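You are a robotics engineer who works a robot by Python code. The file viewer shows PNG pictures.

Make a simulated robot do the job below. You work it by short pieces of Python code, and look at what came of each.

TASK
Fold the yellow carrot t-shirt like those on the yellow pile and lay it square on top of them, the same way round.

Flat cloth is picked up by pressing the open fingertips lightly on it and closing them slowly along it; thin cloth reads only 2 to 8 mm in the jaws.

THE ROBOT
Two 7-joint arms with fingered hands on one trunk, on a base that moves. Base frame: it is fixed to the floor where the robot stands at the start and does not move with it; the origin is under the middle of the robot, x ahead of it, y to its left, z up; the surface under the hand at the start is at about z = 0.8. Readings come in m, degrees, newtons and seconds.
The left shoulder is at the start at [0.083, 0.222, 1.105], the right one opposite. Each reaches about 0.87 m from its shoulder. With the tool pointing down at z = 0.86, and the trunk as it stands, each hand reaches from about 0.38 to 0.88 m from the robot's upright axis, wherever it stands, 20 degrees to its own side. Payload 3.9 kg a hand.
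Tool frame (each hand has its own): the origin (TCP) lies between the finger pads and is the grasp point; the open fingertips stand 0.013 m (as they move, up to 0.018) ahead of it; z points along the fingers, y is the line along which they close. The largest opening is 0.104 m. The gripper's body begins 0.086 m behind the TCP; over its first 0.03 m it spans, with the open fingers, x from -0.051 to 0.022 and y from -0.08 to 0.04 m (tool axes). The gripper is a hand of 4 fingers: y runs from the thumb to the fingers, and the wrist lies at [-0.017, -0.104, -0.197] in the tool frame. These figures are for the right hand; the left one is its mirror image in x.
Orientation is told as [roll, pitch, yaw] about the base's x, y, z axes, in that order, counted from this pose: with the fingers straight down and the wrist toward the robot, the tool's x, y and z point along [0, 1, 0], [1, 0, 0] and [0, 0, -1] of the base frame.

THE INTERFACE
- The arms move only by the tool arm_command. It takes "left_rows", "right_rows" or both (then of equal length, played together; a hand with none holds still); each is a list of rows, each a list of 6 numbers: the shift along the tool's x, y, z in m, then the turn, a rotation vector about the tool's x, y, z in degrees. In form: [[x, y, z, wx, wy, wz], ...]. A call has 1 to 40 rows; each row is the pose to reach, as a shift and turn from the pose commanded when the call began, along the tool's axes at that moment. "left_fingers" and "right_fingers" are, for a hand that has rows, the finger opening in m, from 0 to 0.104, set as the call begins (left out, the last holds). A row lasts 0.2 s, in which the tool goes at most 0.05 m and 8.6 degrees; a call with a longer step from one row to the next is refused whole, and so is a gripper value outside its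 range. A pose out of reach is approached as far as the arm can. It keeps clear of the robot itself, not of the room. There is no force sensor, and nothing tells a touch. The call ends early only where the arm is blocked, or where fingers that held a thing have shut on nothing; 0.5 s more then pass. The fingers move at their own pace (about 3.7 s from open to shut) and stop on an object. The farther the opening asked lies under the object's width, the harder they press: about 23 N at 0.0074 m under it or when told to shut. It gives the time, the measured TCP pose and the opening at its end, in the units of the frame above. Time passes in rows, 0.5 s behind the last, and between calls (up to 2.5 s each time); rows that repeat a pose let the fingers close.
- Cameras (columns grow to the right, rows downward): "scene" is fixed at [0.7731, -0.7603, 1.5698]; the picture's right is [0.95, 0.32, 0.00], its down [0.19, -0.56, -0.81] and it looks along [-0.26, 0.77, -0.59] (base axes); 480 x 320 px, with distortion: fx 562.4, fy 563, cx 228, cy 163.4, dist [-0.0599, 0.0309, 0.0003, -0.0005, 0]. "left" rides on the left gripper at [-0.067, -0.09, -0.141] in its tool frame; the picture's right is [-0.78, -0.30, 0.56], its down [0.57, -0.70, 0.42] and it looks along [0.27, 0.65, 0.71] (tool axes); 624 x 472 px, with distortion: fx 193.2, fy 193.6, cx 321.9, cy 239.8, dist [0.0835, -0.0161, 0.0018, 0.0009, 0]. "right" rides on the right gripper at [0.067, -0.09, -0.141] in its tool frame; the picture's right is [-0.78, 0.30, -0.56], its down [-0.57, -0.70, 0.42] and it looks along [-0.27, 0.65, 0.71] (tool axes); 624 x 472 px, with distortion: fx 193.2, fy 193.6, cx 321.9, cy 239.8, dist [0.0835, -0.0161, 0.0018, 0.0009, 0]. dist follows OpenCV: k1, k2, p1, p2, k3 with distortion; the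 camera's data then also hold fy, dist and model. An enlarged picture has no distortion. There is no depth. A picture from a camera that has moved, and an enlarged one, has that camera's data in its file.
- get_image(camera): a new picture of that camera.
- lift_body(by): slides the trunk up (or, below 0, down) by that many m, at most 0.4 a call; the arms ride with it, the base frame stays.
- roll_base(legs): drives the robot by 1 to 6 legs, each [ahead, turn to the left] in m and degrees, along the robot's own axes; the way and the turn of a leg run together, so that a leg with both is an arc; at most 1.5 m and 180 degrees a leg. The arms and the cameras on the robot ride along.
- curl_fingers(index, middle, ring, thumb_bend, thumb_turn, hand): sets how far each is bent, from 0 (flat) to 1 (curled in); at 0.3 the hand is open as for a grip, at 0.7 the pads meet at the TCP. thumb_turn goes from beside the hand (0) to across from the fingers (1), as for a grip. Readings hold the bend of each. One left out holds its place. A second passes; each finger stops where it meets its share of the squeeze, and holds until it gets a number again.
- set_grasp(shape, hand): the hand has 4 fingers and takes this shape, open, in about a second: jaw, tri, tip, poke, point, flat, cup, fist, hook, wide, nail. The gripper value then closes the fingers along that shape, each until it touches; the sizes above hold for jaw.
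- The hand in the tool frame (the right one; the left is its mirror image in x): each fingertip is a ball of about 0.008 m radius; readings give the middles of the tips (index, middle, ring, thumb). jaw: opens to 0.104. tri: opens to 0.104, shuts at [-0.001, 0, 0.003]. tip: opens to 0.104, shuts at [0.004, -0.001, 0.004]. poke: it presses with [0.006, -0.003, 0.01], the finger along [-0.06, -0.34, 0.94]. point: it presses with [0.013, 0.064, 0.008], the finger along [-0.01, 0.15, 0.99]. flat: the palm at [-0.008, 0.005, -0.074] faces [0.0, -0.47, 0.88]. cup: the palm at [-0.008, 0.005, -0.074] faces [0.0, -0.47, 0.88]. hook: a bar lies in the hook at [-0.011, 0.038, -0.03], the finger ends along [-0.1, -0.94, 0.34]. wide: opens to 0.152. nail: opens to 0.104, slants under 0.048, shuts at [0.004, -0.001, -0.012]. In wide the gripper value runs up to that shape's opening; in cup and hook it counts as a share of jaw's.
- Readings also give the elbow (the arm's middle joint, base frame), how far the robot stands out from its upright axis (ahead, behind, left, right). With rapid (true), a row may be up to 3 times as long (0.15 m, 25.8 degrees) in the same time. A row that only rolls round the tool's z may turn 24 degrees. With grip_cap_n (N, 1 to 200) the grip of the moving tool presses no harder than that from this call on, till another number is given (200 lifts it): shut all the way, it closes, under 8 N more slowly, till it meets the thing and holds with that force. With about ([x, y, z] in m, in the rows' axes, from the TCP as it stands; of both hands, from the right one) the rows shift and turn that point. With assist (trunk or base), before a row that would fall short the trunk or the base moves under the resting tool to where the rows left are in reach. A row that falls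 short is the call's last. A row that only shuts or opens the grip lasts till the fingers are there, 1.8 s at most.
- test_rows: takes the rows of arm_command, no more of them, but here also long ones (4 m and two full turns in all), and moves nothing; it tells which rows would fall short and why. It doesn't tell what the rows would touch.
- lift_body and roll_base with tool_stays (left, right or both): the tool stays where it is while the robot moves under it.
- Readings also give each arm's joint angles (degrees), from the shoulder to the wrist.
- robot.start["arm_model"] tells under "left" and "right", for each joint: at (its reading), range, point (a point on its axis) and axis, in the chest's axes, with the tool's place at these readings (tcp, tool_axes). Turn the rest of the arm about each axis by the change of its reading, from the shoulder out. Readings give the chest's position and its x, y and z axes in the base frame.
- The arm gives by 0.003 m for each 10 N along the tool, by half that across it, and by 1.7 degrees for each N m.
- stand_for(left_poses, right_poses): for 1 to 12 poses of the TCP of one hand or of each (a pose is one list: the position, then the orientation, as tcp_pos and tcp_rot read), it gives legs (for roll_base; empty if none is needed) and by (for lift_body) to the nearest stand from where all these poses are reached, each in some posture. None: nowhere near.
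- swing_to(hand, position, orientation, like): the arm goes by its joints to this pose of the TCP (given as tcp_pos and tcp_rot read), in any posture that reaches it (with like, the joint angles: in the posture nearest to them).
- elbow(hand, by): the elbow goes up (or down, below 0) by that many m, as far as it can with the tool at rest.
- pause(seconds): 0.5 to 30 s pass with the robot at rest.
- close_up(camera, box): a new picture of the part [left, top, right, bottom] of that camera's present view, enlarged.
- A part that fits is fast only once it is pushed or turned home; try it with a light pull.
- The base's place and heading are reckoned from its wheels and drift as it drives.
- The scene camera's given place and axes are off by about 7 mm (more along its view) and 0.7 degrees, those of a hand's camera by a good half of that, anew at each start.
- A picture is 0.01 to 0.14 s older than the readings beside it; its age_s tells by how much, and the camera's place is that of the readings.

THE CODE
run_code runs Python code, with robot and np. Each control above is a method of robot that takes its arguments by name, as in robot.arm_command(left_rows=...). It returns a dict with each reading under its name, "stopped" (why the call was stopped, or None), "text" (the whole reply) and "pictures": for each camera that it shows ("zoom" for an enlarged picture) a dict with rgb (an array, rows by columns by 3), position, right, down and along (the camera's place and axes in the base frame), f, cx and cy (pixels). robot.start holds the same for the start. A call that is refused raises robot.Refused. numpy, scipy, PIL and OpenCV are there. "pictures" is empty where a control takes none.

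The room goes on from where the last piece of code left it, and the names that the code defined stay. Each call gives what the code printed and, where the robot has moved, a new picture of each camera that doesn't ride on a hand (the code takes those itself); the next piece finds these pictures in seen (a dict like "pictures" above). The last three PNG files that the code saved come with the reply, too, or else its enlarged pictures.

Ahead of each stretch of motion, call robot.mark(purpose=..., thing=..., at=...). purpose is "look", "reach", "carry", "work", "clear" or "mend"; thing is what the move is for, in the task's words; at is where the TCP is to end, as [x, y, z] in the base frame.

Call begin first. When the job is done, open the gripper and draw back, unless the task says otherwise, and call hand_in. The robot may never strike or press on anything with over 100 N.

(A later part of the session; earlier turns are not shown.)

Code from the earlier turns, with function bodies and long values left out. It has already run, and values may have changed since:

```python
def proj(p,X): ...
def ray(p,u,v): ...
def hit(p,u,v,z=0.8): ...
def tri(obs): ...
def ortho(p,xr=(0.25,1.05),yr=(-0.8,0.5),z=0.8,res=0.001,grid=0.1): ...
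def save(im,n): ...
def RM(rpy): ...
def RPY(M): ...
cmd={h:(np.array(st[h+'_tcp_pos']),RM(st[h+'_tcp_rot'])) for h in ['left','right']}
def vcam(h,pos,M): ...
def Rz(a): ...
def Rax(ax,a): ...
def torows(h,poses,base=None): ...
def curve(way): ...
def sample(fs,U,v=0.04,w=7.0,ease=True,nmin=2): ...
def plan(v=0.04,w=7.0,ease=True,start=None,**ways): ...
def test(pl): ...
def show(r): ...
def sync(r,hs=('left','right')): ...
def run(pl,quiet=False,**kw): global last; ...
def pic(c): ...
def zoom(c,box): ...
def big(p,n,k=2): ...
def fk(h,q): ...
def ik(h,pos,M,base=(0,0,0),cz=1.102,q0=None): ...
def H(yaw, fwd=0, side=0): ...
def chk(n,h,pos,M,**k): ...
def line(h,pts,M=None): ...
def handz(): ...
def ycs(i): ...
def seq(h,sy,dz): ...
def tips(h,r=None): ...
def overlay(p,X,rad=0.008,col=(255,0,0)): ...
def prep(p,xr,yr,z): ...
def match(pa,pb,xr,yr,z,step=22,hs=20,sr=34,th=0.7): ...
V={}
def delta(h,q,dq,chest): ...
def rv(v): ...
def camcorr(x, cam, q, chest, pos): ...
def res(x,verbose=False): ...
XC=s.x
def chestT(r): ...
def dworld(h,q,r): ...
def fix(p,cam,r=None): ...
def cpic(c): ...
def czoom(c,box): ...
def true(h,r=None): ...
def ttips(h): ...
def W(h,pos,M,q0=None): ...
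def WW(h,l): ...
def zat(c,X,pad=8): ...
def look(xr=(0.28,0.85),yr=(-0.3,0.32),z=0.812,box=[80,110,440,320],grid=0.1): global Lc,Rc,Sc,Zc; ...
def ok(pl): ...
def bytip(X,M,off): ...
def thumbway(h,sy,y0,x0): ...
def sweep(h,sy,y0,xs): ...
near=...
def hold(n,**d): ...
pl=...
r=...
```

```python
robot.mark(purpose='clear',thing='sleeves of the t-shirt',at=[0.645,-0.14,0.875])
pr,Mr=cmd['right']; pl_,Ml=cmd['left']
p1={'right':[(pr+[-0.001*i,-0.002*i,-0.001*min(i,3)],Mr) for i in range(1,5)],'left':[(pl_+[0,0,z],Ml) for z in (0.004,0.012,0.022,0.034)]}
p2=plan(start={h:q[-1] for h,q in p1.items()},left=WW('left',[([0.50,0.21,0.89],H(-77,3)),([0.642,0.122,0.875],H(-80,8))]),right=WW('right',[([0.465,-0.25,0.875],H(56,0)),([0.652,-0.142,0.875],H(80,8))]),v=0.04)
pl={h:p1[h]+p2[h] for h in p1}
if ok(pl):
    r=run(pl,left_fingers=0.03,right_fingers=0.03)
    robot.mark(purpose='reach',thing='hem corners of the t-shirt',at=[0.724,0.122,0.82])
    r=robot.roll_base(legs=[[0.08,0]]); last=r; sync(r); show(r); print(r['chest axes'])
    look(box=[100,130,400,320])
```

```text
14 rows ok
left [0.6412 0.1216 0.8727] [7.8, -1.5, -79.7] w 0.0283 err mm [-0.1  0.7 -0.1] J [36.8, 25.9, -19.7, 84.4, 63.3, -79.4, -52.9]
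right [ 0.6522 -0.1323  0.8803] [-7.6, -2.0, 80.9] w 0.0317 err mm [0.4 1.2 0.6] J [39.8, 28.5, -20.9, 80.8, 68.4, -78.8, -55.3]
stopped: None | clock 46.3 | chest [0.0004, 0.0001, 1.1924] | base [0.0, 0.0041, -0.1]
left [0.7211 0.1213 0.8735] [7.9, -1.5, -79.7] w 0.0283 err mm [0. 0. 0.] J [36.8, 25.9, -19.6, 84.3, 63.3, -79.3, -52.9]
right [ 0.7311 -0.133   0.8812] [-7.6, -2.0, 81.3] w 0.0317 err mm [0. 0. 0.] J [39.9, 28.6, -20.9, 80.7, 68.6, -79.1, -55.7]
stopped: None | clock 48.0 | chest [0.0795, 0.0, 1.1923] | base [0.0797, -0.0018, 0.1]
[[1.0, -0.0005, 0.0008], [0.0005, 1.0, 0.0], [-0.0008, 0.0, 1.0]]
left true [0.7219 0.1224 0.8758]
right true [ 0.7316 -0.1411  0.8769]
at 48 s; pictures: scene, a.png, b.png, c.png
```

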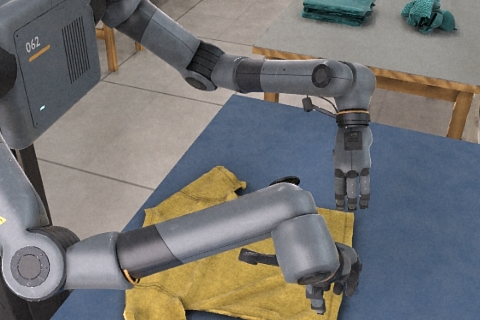

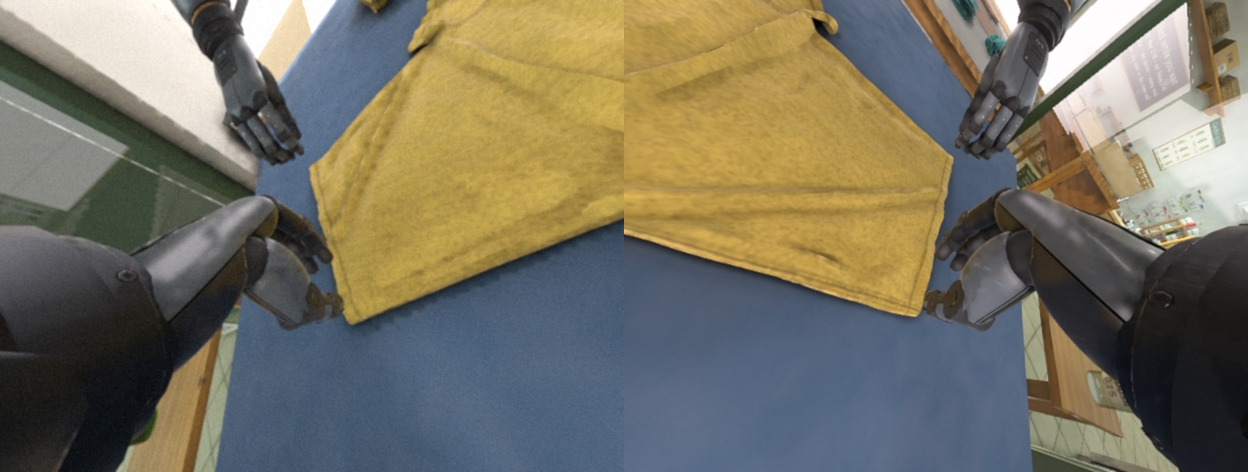

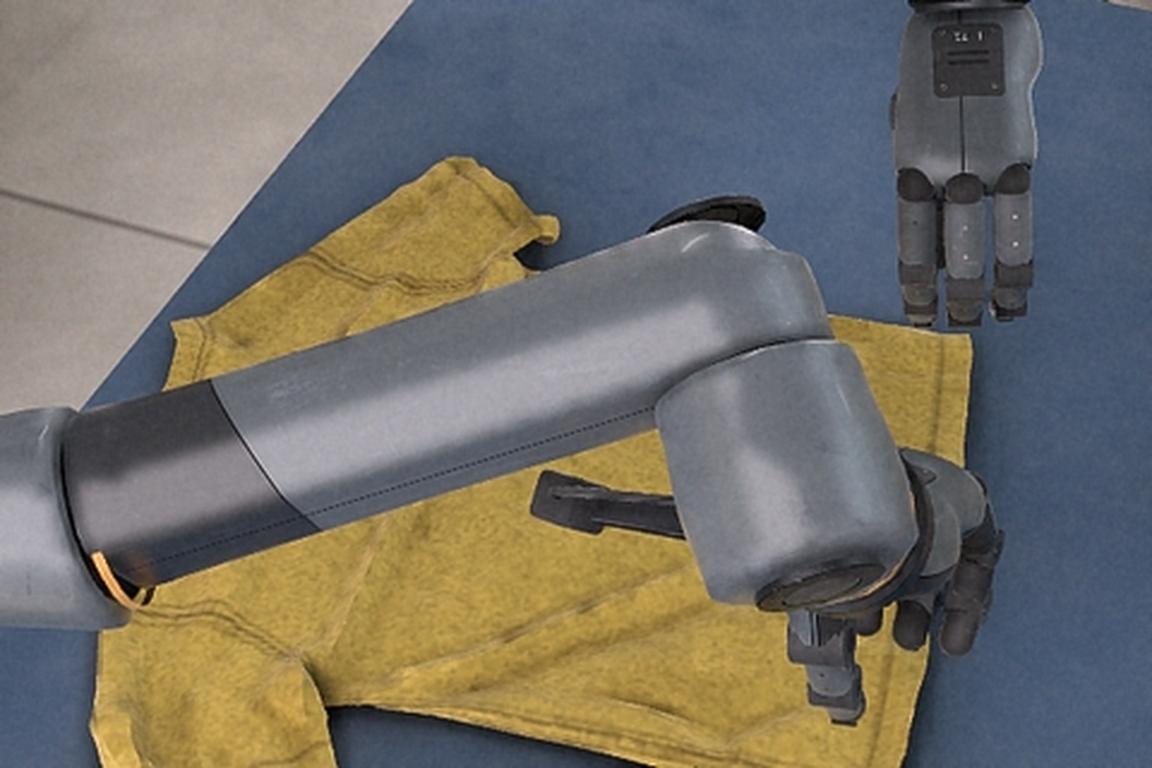

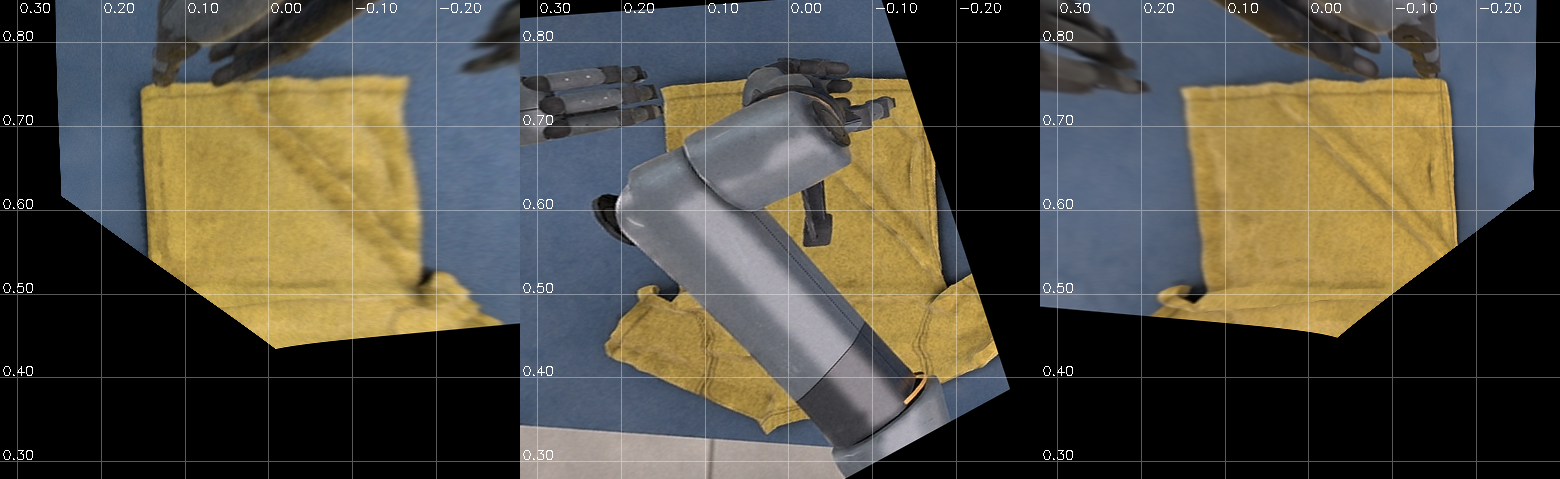

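```python
pl=plan(left=WW('left',[([0.726,0.125,0.84],H(-82,7)),([0.726,0.125,0.8165],H(-82,7))]),right=WW('right',[([0.735,-0.139,0.84],H(84,7)),([0.735,-0.139,0.8165],H(84,7))]),v=0.016)
if ok(pl):
    r=run(pl); save(near(),'a.png'); print(np.round(ttips('left'),4),np.round(ttips('right'),4),sep='\n')
```

```text
6 rows ok
left [0.7257 0.1233 0.8176] [7.1, -1.5, -81.9] w 0.0286 err mm [ 0.7 -0.4  3.5] J [37.2, 23.7, -21.6, 74.6, 64.7, -75.3, -61.3]
right [ 0.7356 -0.1311  0.8224] [-6.4, -1.6, 84.6] w 0.0317 err mm [ 0.2 -0.1  1. ] J [41.5, 25.4, -23.5, 69.2, 70.0, -75.8, -65.4]
stopped: None | clock 49.7 | chest [0.0793, -0.0002, 1.1924] | base [0.0796, -0.0018, 0.1]
[[0.722  0.1014 0.8151]
 [0.7417 0.104  0.8181]
 [0.7605 0.1058 0.8234]
 [0.7239 0.1483 0.8167]]
[[ 0.7301 -0.116   0.8123]
 [ 0.7484 -0.117   0.8153]
 [ 0.7683 -0.1194  0.822 ]
 [ 0.7325 -0.1624  0.8138]]
at 50 s; pictures: scene, a.png
```

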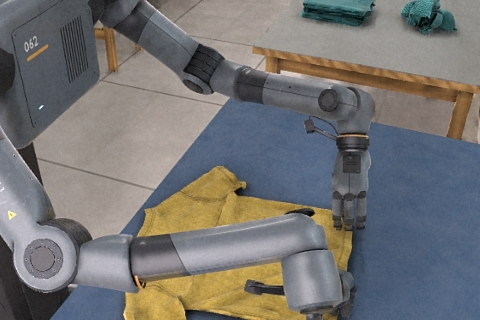

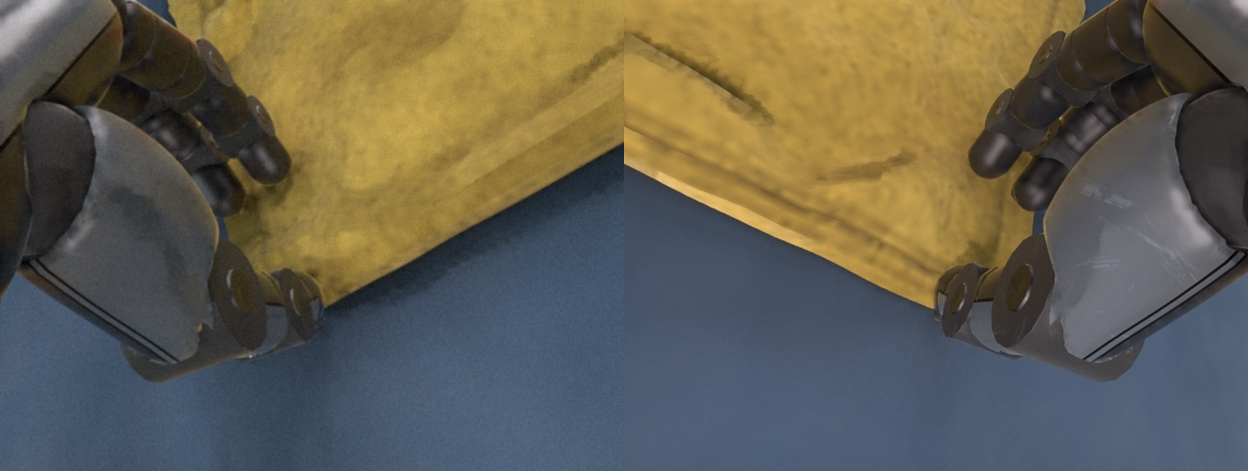

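```python
robot.mark(purpose='work',thing='yellow carrot t-shirt: smooth it out',at=[0.775,-0.15,0.82])
pl={'left':[(cmd['left'][0]+np.array([0.04*k,0.004*k,0.001]),cmd['left'][1]) for k in (0.03,0.15,0.35,0.55,0.75,0.9,1)],
    'right':[(cmd['right'][0]+np.array([0.04*k,-0.012*k,-0.0018]),cmd['right'][1]) for k in (0.03,0.15,0.35,0.55,0.75,0.9,1)]}
if ok(pl):
    r=run(pl); look(box=[100,130,400,320])
```

```text
7 rows ok
left [0.7633 0.1274 0.8175] [6.9, -1.3, -82.0] w 0.03 err mm [-1.7 -0.3  2.4] J [46.7, 21.1, -21.9, 58.3, 67.2, -73.7, -67.9]
right [ 0.7739 -0.1414  0.8238] [-6.6, -2.0, 84.6] w 0.031 err mm [-1.5  1.6  4.2] J [51.6, 22.4, -23.4, 50.3, 73.0, -74.6, -74.2]
stopped: None | clock 51.6 | chest [0.0781, 0.0002, 1.1923] | base [0.0796, -0.0018, 0.1]
left true [0.7643 0.1285 0.8204]
right true [ 0.7728 -0.1491  0.818 ]
at 52 s; pictures: scene, a.png, b.png, c.png
```

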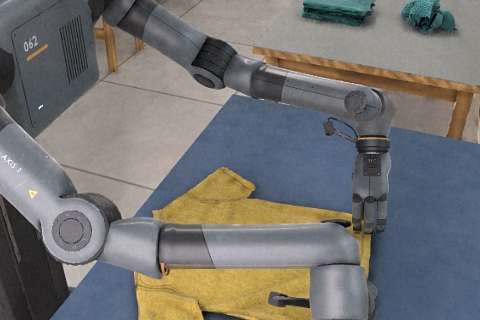

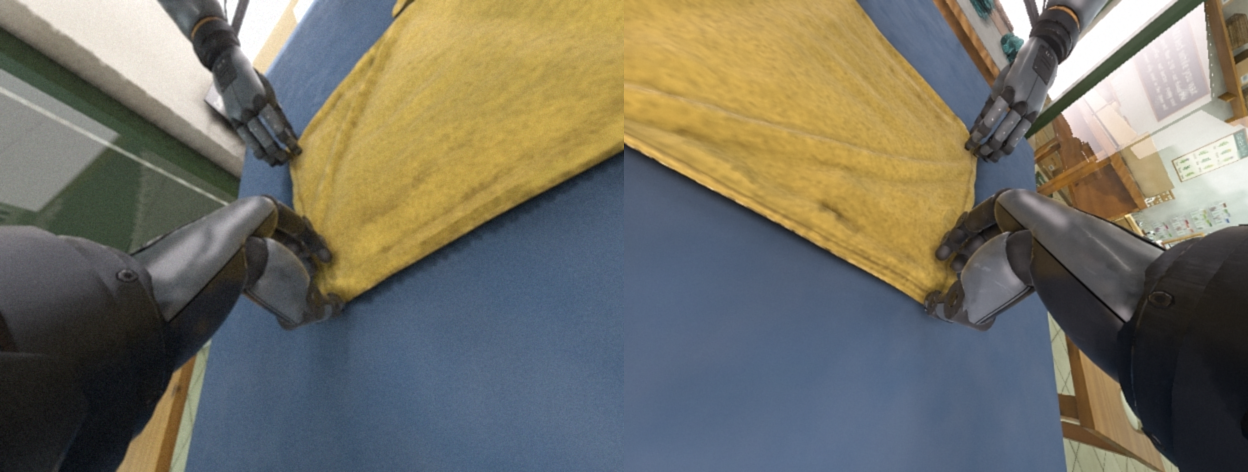

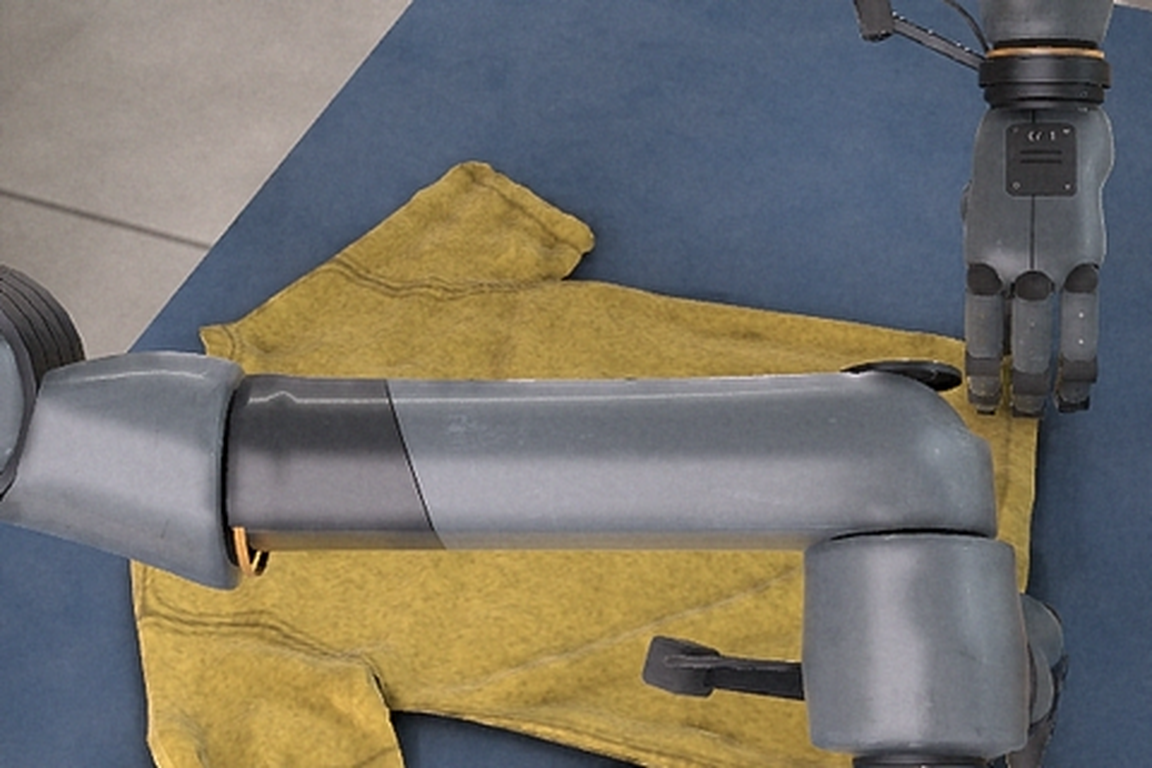

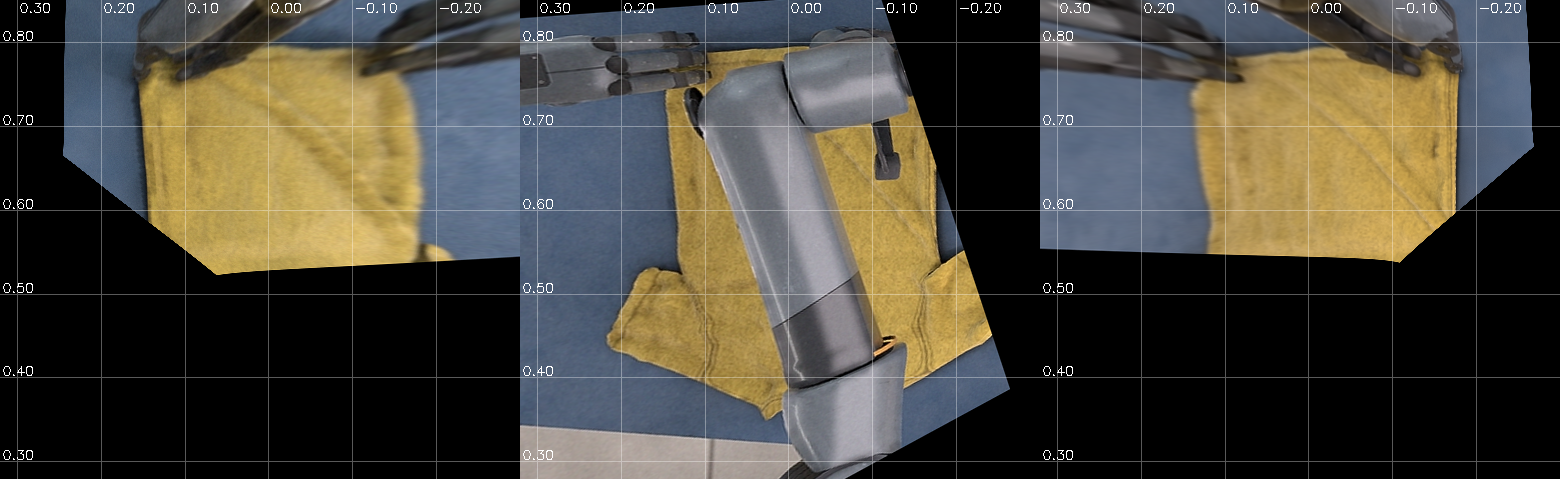

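```python
def fixv(n):
    p,cam,q,cz=V[n]; D,pos=camcorr(XC,cam,q,[0,0,cz],p['position']); o=dict(p); o['position']=pos
    for k in ('right','down','along'): o[k]=D@p[k]
    return o
save(ortho(fixv('R'),(0.38,0.88),(-0.26,0.32),z=0.811,res=0.0006,grid=0.05),'a.png')
save(np.hstack([ortho(fixv(n),(0.28,0.54),(-0.70,-0.38),z=0.856,res=0.00045,grid=0.02) for n in ('R1','Rc')]),'b.png')
```

```text
at 52 s; pictures: a.png, b.png
```

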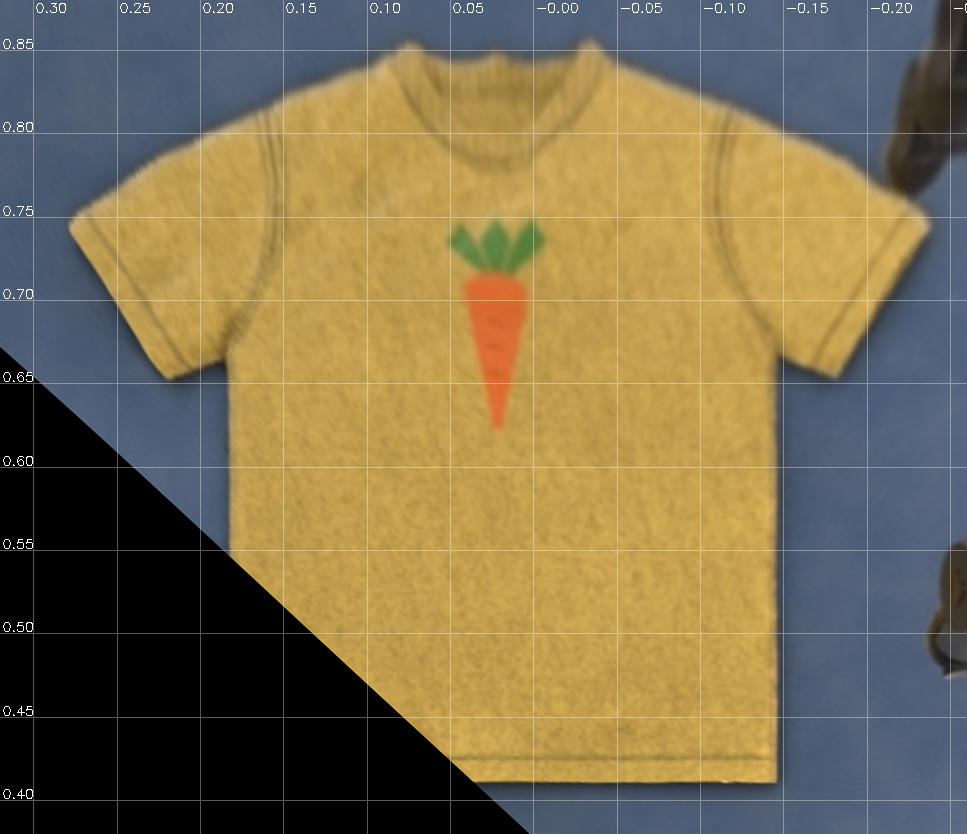

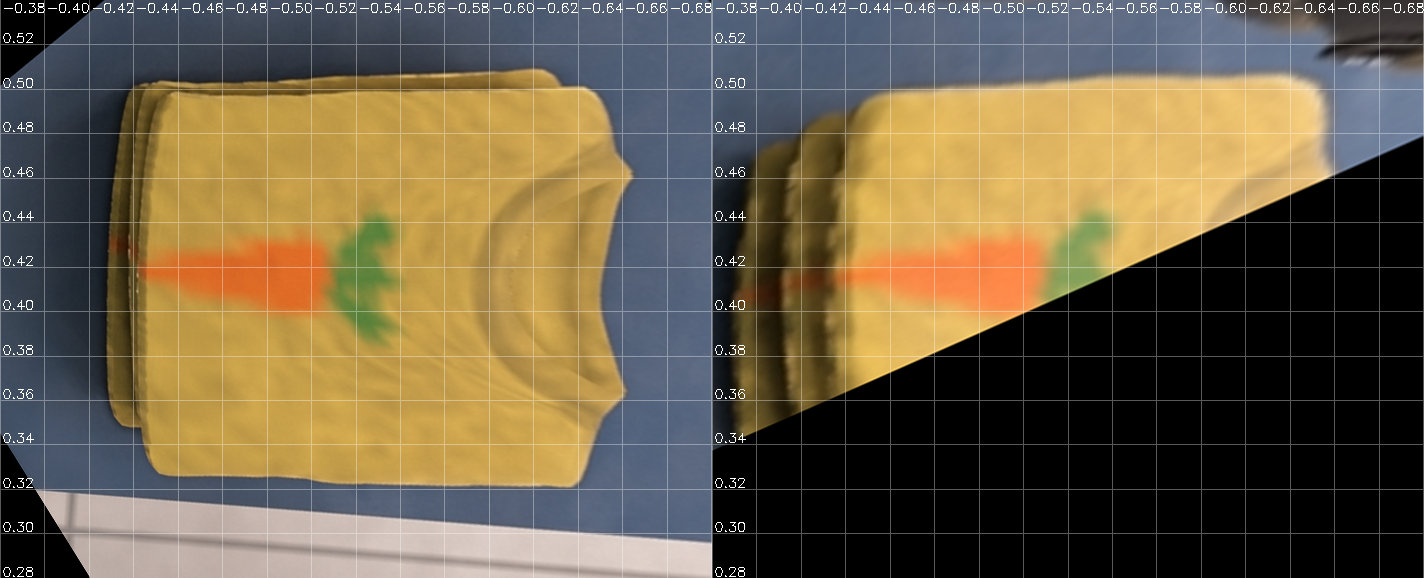

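```python
robot.mark(purpose='reach',thing='left side of the t-shirt: hem corner and cuff',at=[0.455,0.189,0.82])
pL,ML=cmd['left']; pR,MR=cmd['right']
p1={'left':[(pL+[-0.001,-0.012*k,0.0],ML) for k in (0.3,0.55,0.8,1,1,1)],'right':[(pR+[-0.001,0.001,0.002],MR)]*6}
p2=plan(start={h:q[-1] for h,q in p1.items()},right=WW('right',[([0.755,-0.135,0.865],H(84,6)),([0.60,0.0,0.90],H(86,3)),([0.455,0.187,0.868],H(90,0))]),v=0.045)
p2['left']=[p1['left'][-1]]*len(p2['right'])
if ok({h:p1[h]+p2[h] for h in p1}):
    r=run(p1,left_fingers=0.0); print(r['left_fingertips'])
    a=near()[:,:624]
    r=run({'right':p2['right']})
    look(box=[100,130,400,320]); save(np.hstack([a,zat('right',[[0.47+dx,0.18+dy,0.812] for dx in (-.08,.08) for dy in(-.06,.06)])['rgb']]),'a.png')
```

```text
20 rows ok
left [0.7642 0.1139 0.8183] [7.0, -1.3, -82.0] w 0.0 err mm [ 0.2 -1.8  3.2] J [46.9, 20.2, -22.5, 58.8, 66.4, -73.1, -66.6]
right [ 0.7738 -0.1418  0.8236] [-6.6, -1.7, 84.4] w 0.0245 err mm [-0.6  0.2  2. ] J [51.3, 22.5, -23.5, 51.2, 72.7, -74.6, -73.6]
stopped: None | clock 53.3 | chest [0.079, -0.0, 1.1922] | base [0.0796, -0.0018, 0.1]
[[-0.0071, 0.0063, 0.0048], [0.0105, 0.003, 0.0051], [0.0284, 0.0005, 0.0018], [-0.0001, -0.0107, 0.0044]]
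left [0.7645 0.114  0.8181] [7.0, -1.2, -82.0] w 0.0 err mm [ 0.5 -1.7  3. ] J [46.9, 20.2, -22.5, 58.8, 66.3, -73.1, -66.6]
right [0.4507 0.1903 0.8682] [0.8, 0.0, 90.7] w 0.0317 err mm [ 0.6  0.1 -0.5] J [39.5, 12.0, -61.6, 108.4, 47.8, -72.3, -6.5]
stopped: None | clock 57.5 | chest [0.0795, -0.0002, 1.1922] | base [0.0796, -0.0018, 0.1]
left true [0.7655 0.1152 0.8209]
right true [0.4553 0.1883 0.8684]
at 58 s; pictures: scene, b.png, c.png, a.png
```

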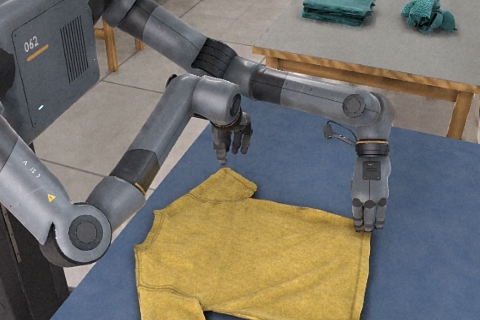

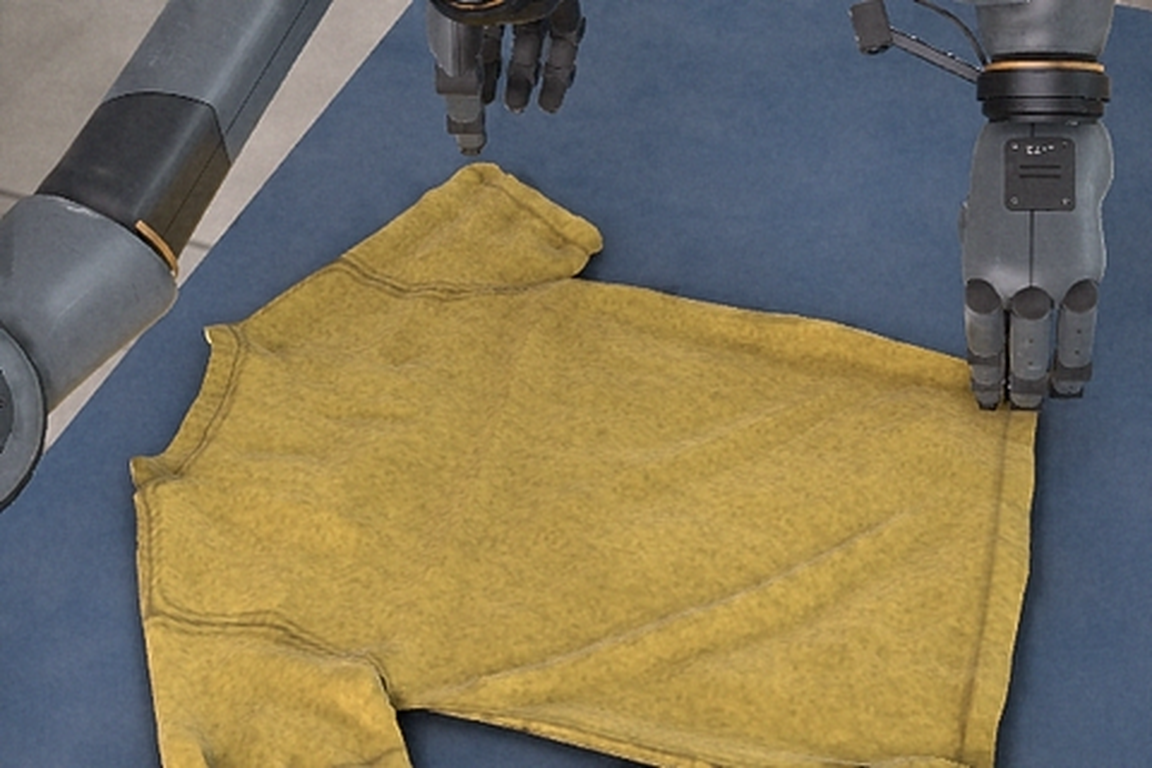

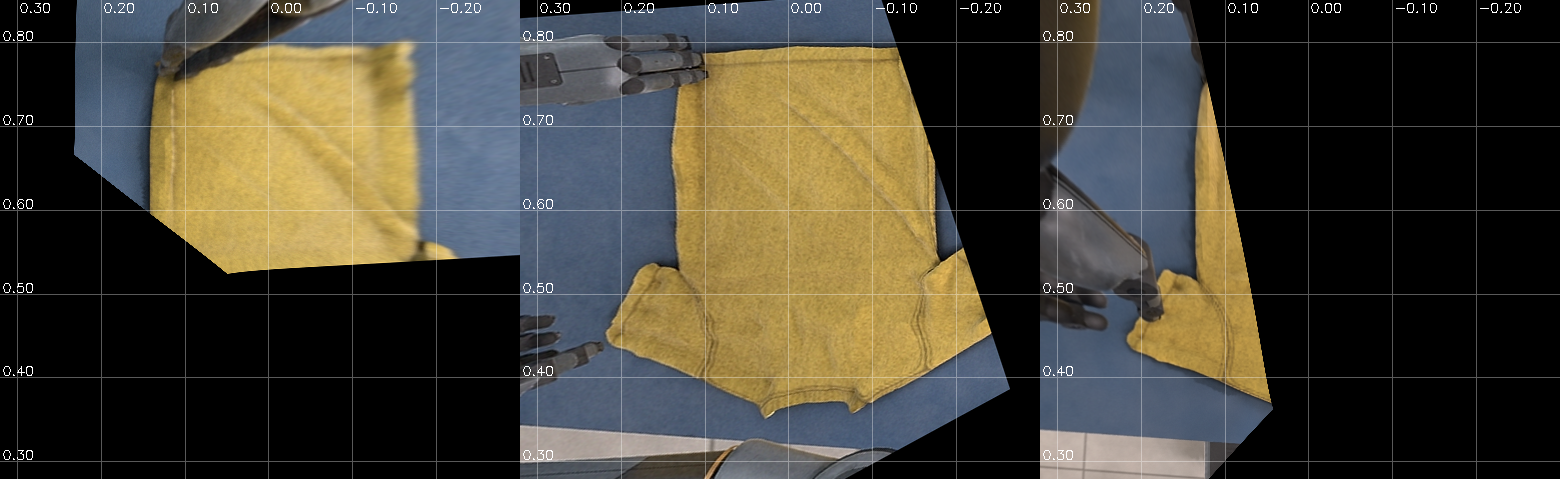

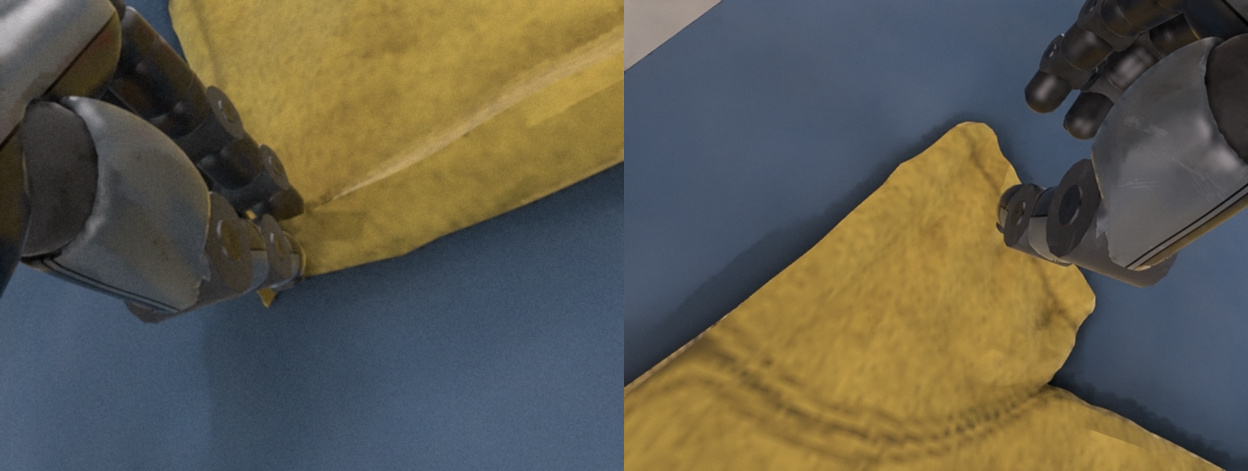

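```python
pl=plan(right=WW('right',[([0.456,0.184,0.838],H(90)),([0.456,0.184,0.817],H(90))]),v=0.016)
if ok(pl):
    r=run(pl); save(near(),'a.png'); print(np.round(ttips('right'),4))
```

```text
6 rows ok
left [0.7645 0.114  0.8181] [7.0, -1.2, -82.0] w 0.0 err mm [ 0.5 -1.7  3. ] J [46.9, 20.2, -22.5, 58.8, 66.3, -73.1, -66.6]
right [0.4524 0.1858 0.8167] [0.7, 0.4, 90.7] w 0.0317 err mm [ 0.5 -0.2 -0.3] J [36.6, 12.6, -64.9, 103.8, 45.7, -66.6, -9.8]
stopped: None | clock 59.0 | chest [0.0795, -0.0002, 1.1922] | base [0.0796, -0.0018, 0.1]
[[0.4475 0.2057 0.813 ]
 [0.467  0.2074 0.814 ]
 [0.4874 0.2066 0.8169]
 [0.4568 0.1606 0.8153]]
at 59 s; pictures: scene, a.png
```

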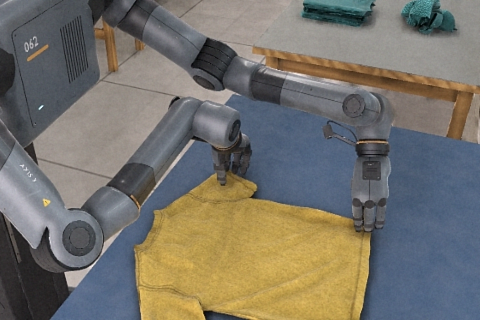

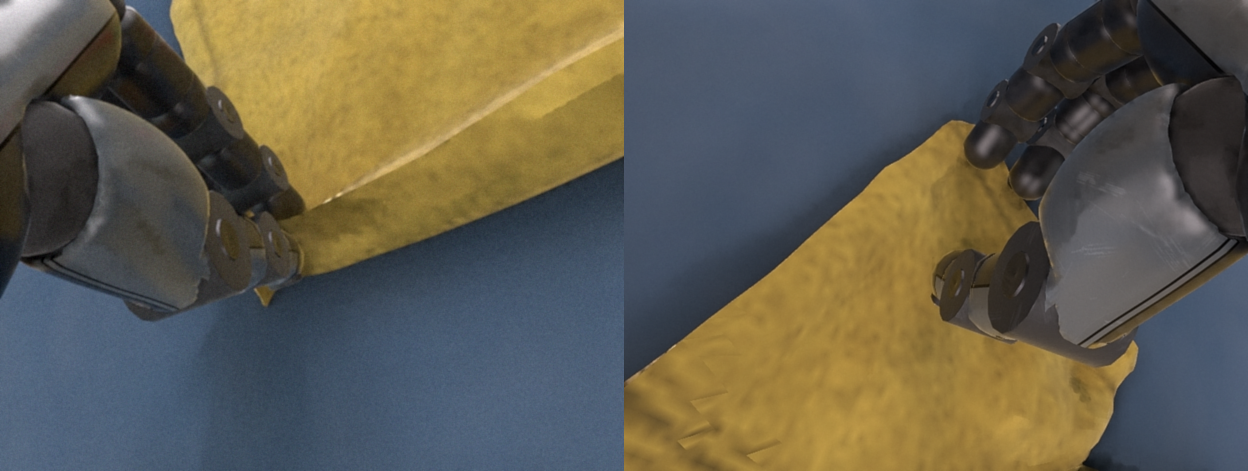

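```python
def defl(h): return (np.array(last[h+'_tcp_pos'])-cmd[h][0])[2]*1000
r=run(hold(1,right=[0,0,-0.004]))
if defl('right')>1.2:
    r=run(hold(6,right=[0,0,0]),right_fingers=0.0); print(r['right_fingertips'])
    look(box=[100,130,400,320]); save(near(),'a.png')
```

```text
left [0.7644 0.114  0.8181] [7.0, -1.2, -82.0] w 0.0 err mm [ 0.4 -1.7  3. ] J [46.9, 20.2, -22.5, 58.8, 66.3, -73.1, -66.6]
right [0.4527 0.1864 0.814 ] [0.6, 0.3, 90.7] w 0.0317 err mm [0.8 0.4 1. ] J [36.4, 12.6, -65.1, 103.4, 45.6, -66.1, -10.1]
stopped: None | clock 59.5 | chest [0.0794, -0.0003, 1.1922] | base [0.0796, -0.0018, 0.1]
at 59 s; pictures: scene
```

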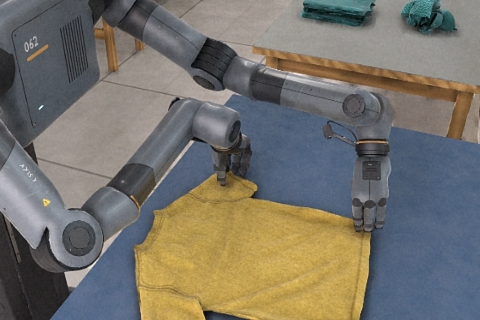

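```python
r=run(hold(6,right=[0,0,-0.001]),right_fingers=0.0); print(r['right_fingertips'])
look(box=[100,130,400,320]); save(near(),'a.png')
```

```text
left [0.7644 0.114  0.8181] [7.0, -1.2, -82.0] w 0.0 err mm [ 0.4 -1.7  3. ] J [46.9, 20.2, -22.6, 58.8, 66.3, -73.1, -66.6]
right [0.4527 0.1861 0.8143] [0.6, 0.2, 90.7] w 0.0002 err mm [0.8 0.1 2.3] J [36.4, 12.6, -65.0, 103.5, 45.6, -66.1, -10.1]
stopped: None | clock 61.1 | chest [0.0792, -0.0003, 1.1922] | base [0.0796, -0.0018, 0.1]
[[0.007, 0.0039, 0.0048], [-0.0106, 0.0064, 0.0048], [-0.0299, 0.0045, 0.0001], [0.0001, -0.013, 0.0038]]
left true [0.7654 0.1152 0.8209]
right true [0.4568 0.1841 0.8144]
at 61 s; pictures: scene, b.png, c.png, a.png
```

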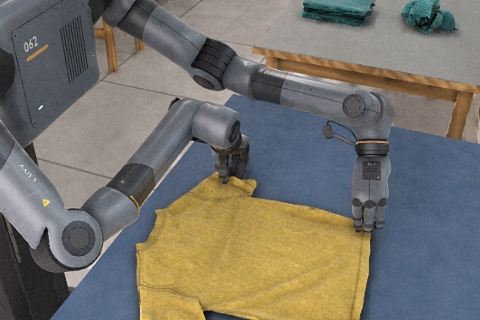

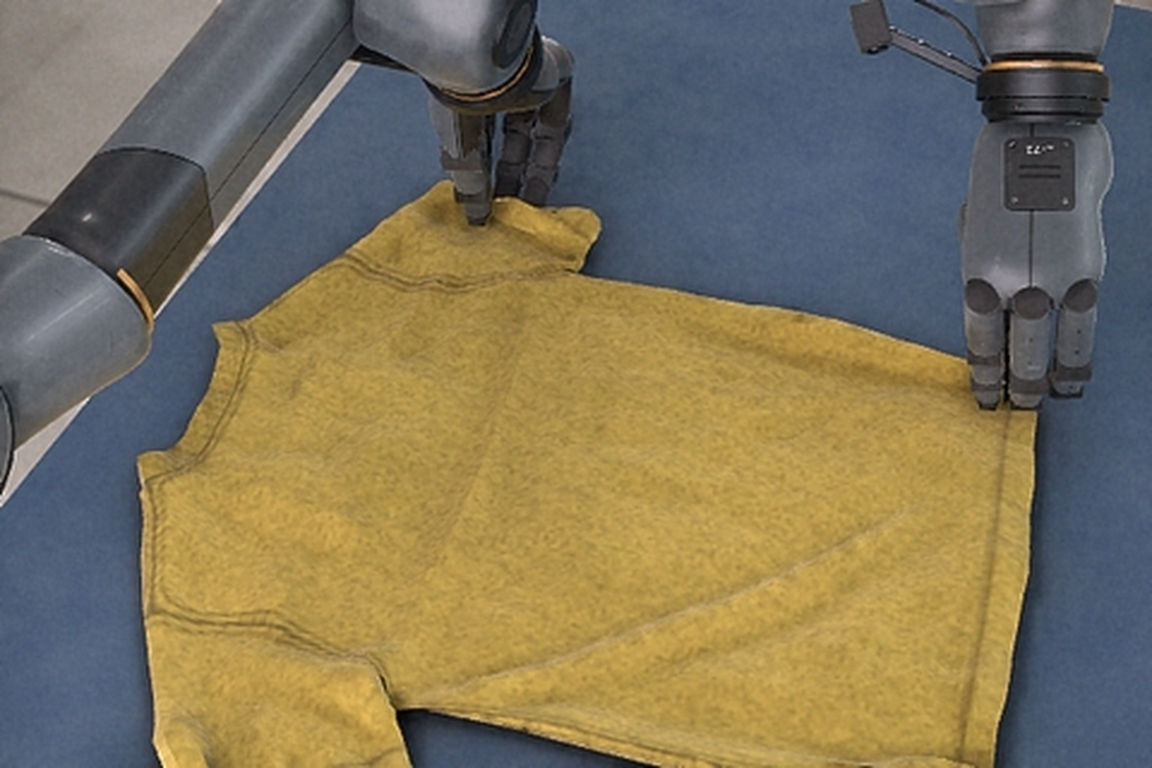

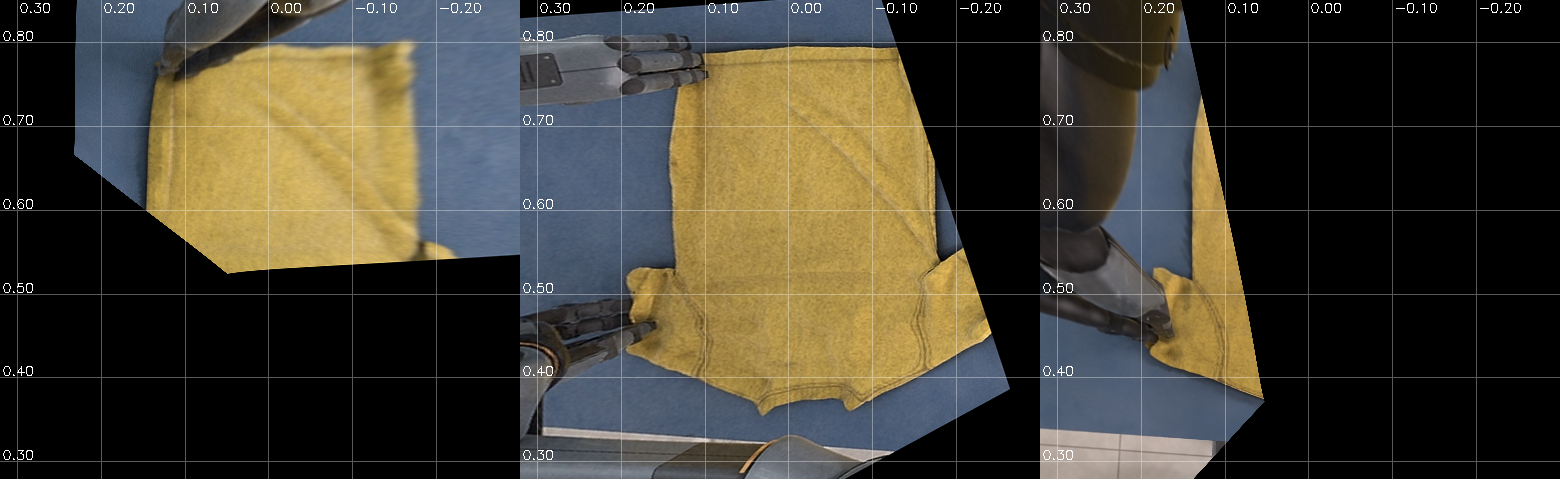

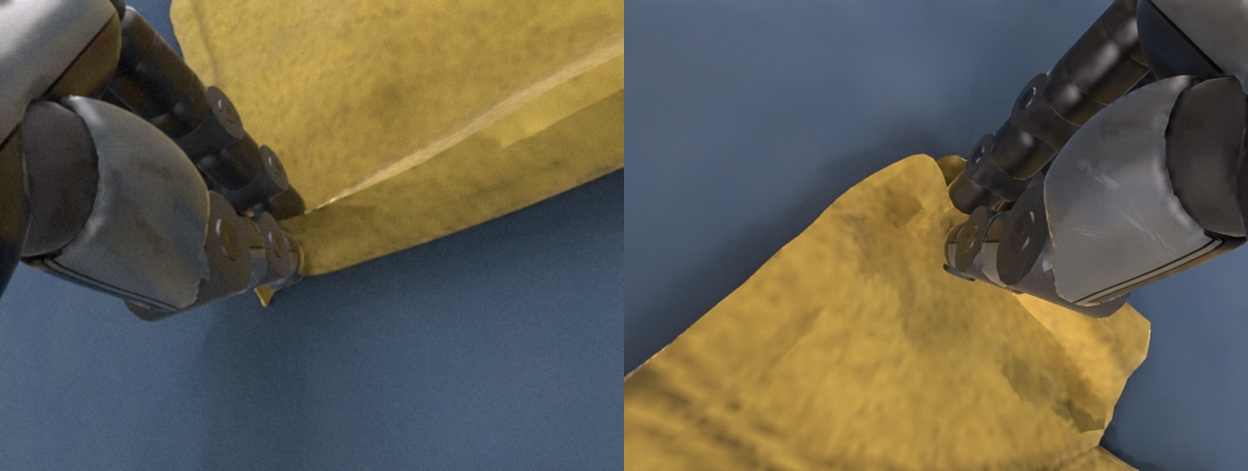

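```python
def arc(h,y1,z1,peak,tilt,n=14,dx=0.0,Mfun=None):
    p0,M0=true(h); out=[]; q=last[h+'_joint angles']
    for i in range(1,n+1):
        u=i/n; s=u*u*(3-2*u)*0.6+0.4*u; th=np.pi*s
        y=(p0[1]+y1)/2+(p0[1]-y1)/2*np.cos(th); z=p0[2]+(z1-p0[2])*s+peak*np.sin(th)
        k=np.clip((s-0.15)/0.8,0,1); k=k*k*(3-2*k)
        out.append(W(h,[p0[0]+dx*s,y,z],Rax([1,0,0],tilt*k)@M0))
    return out
pl={'left':arc('left',0.030,0.842,0.03,26,dx=0.001),'right':arc('right',-0.035,0.836,0.08,28,dx=-0.002)}
if ok(pl):
    robot.mark(purpose='work',thing='left side of the t-shirt: fold it over the back',at=[0.455,-0.04,0.836])
    r=run(pl); look(box=[100,130,400,320])
```

```text
14 rows ok
left [0.7655 0.0275 0.8391] [10.9, 24.3, -81.1] w 0.0 err mm [ 0.1 -0.5 -0.3] J [61.1, 8.0, -41.3, 49.0, 48.0, -76.4, -47.5]
right [ 0.455  -0.0288  0.8399] [0.7, -28.8, 90.3] w 0.0 err mm [ 1.9 -0.2 -0.3] J [1.7, 44.2, -27.9, 125.1, 92.6, -57.1, -59.0]
stopped: None | clock 64.7 | chest [0.0805, -0.0004, 1.1926] | base [0.0796, -0.0018, 0.1]
left true [0.7666 0.0295 0.8417]
right true [ 0.4569 -0.034   0.8367]
at 65 s; pictures: scene, a.png, b.png, c.png
```

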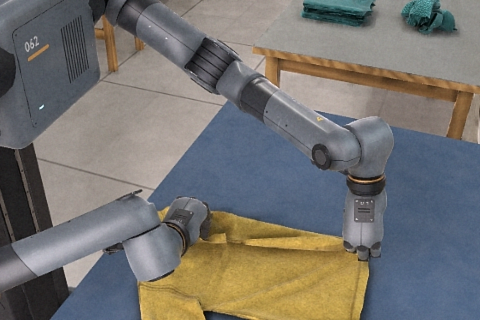

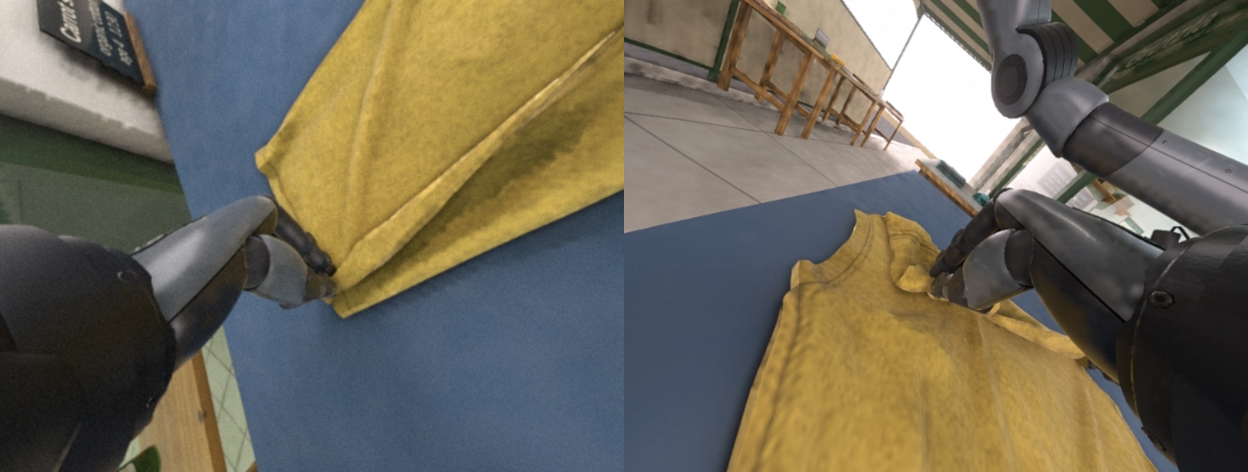

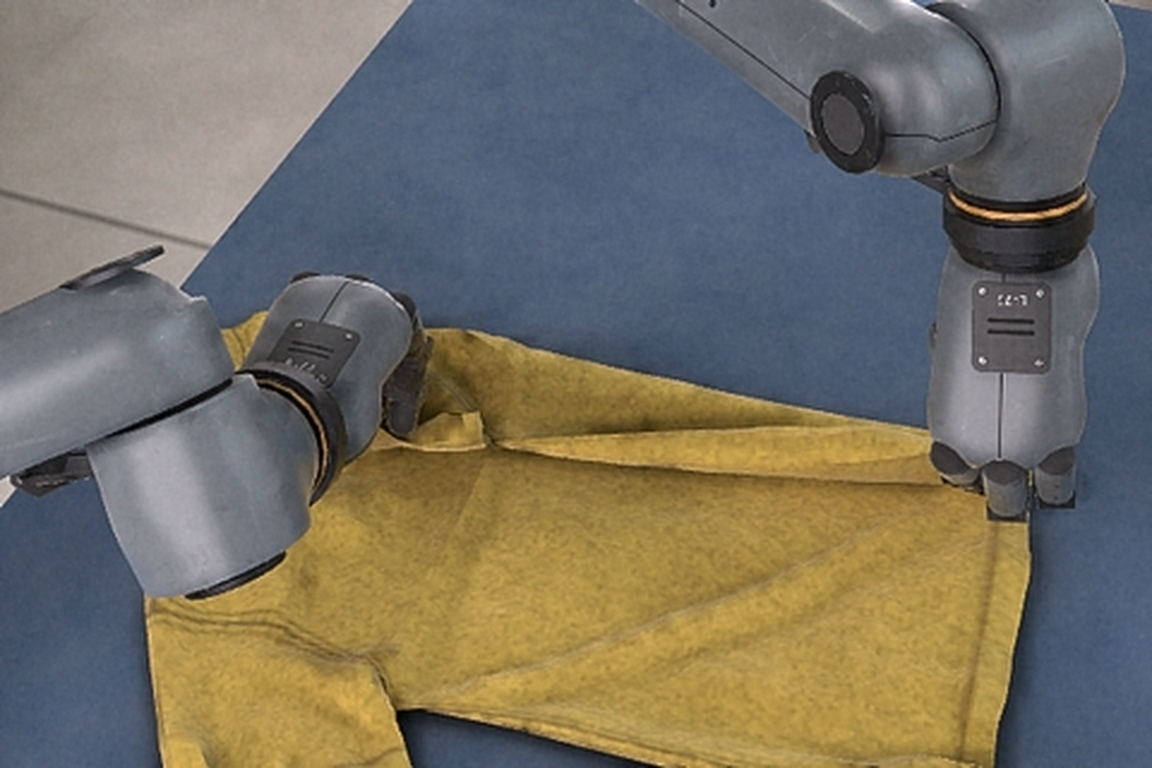

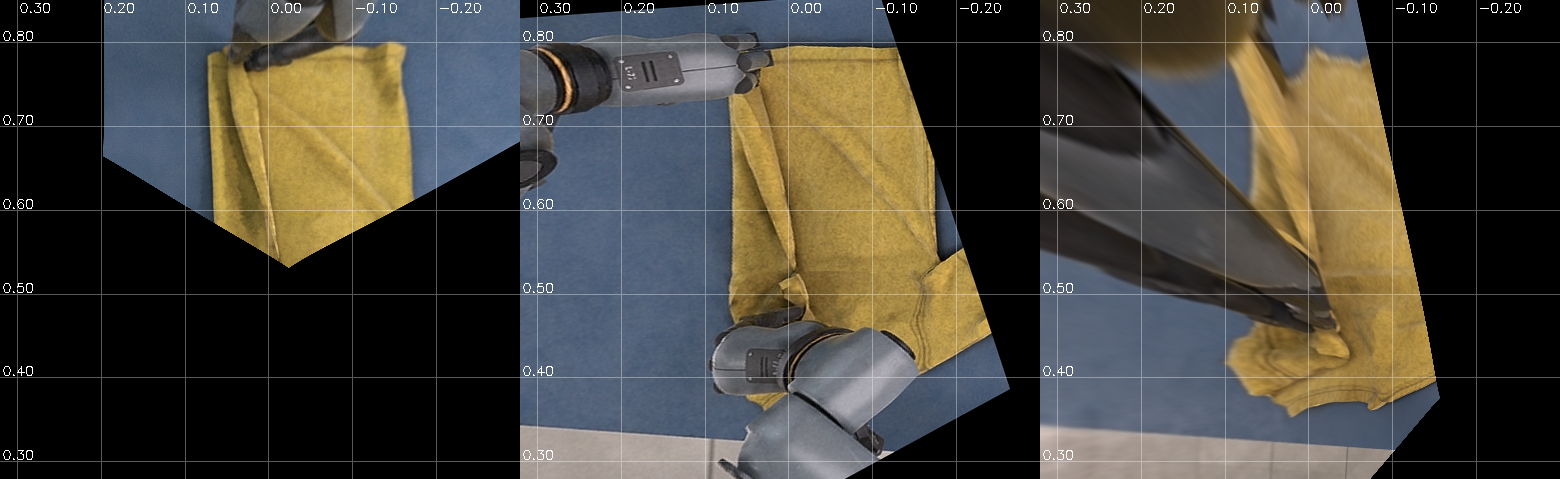

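```python
a=zat('right',[[x,y,0.82] for x in (0.34,0.52) for y in (-0.08,0.1)])
def rel(h,dy,z1,tilt,n=6):
    p0,M0=true(h); return [W(h,[p0[0],p0[1]+dy*k,p0[2]+(z1-p0[2])*k],Rax([1,0,0],tilt*k)@M0) for k in np.arange(1,n+1)/n]
pl={'left':rel('left',-0.03,0.839,-22),'right':rel('right',-0.034,0.835,-24)}
if ok(pl):
    r=run(pl,left_fingers=0.034,right_fingers=0.034); look(box=[100,130,400,320])
    save(np.hstack([a['rgb'],zat('right',[[x,y,0.82] for x in (0.34,0.52) for y in (-0.08,0.1)])['rgb'],near(0.07)[:,:624]]),'a.png')
```

```text
6 rows ok
left [ 0.7661 -0.0018  0.8363] [7.3, 2.3, -81.8] w 0.0343 err mm [ 0.5  0.4 -0.3] J [54.4, 10.0, -30.0, 54.3, 58.9, -69.3, -54.9]
right [ 0.4546 -0.0628  0.836 ] [1.0, -4.8, 90.2] w 0.0338 err mm [ 0.2  0.6 -0.4] J [11.0, 50.3, -36.7, 131.9, 70.9, -66.1, -35.2]
stopped: None | clock 67.2 | chest [0.0803, -0.0002, 1.1926] | base [0.0796, -0.0018, 0.1]
left true [ 0.7672 -0.0003  0.8388]
right true [ 0.4572 -0.0671  0.8348]
at 67 s; pictures: scene, b.png, c.png, a.png
```

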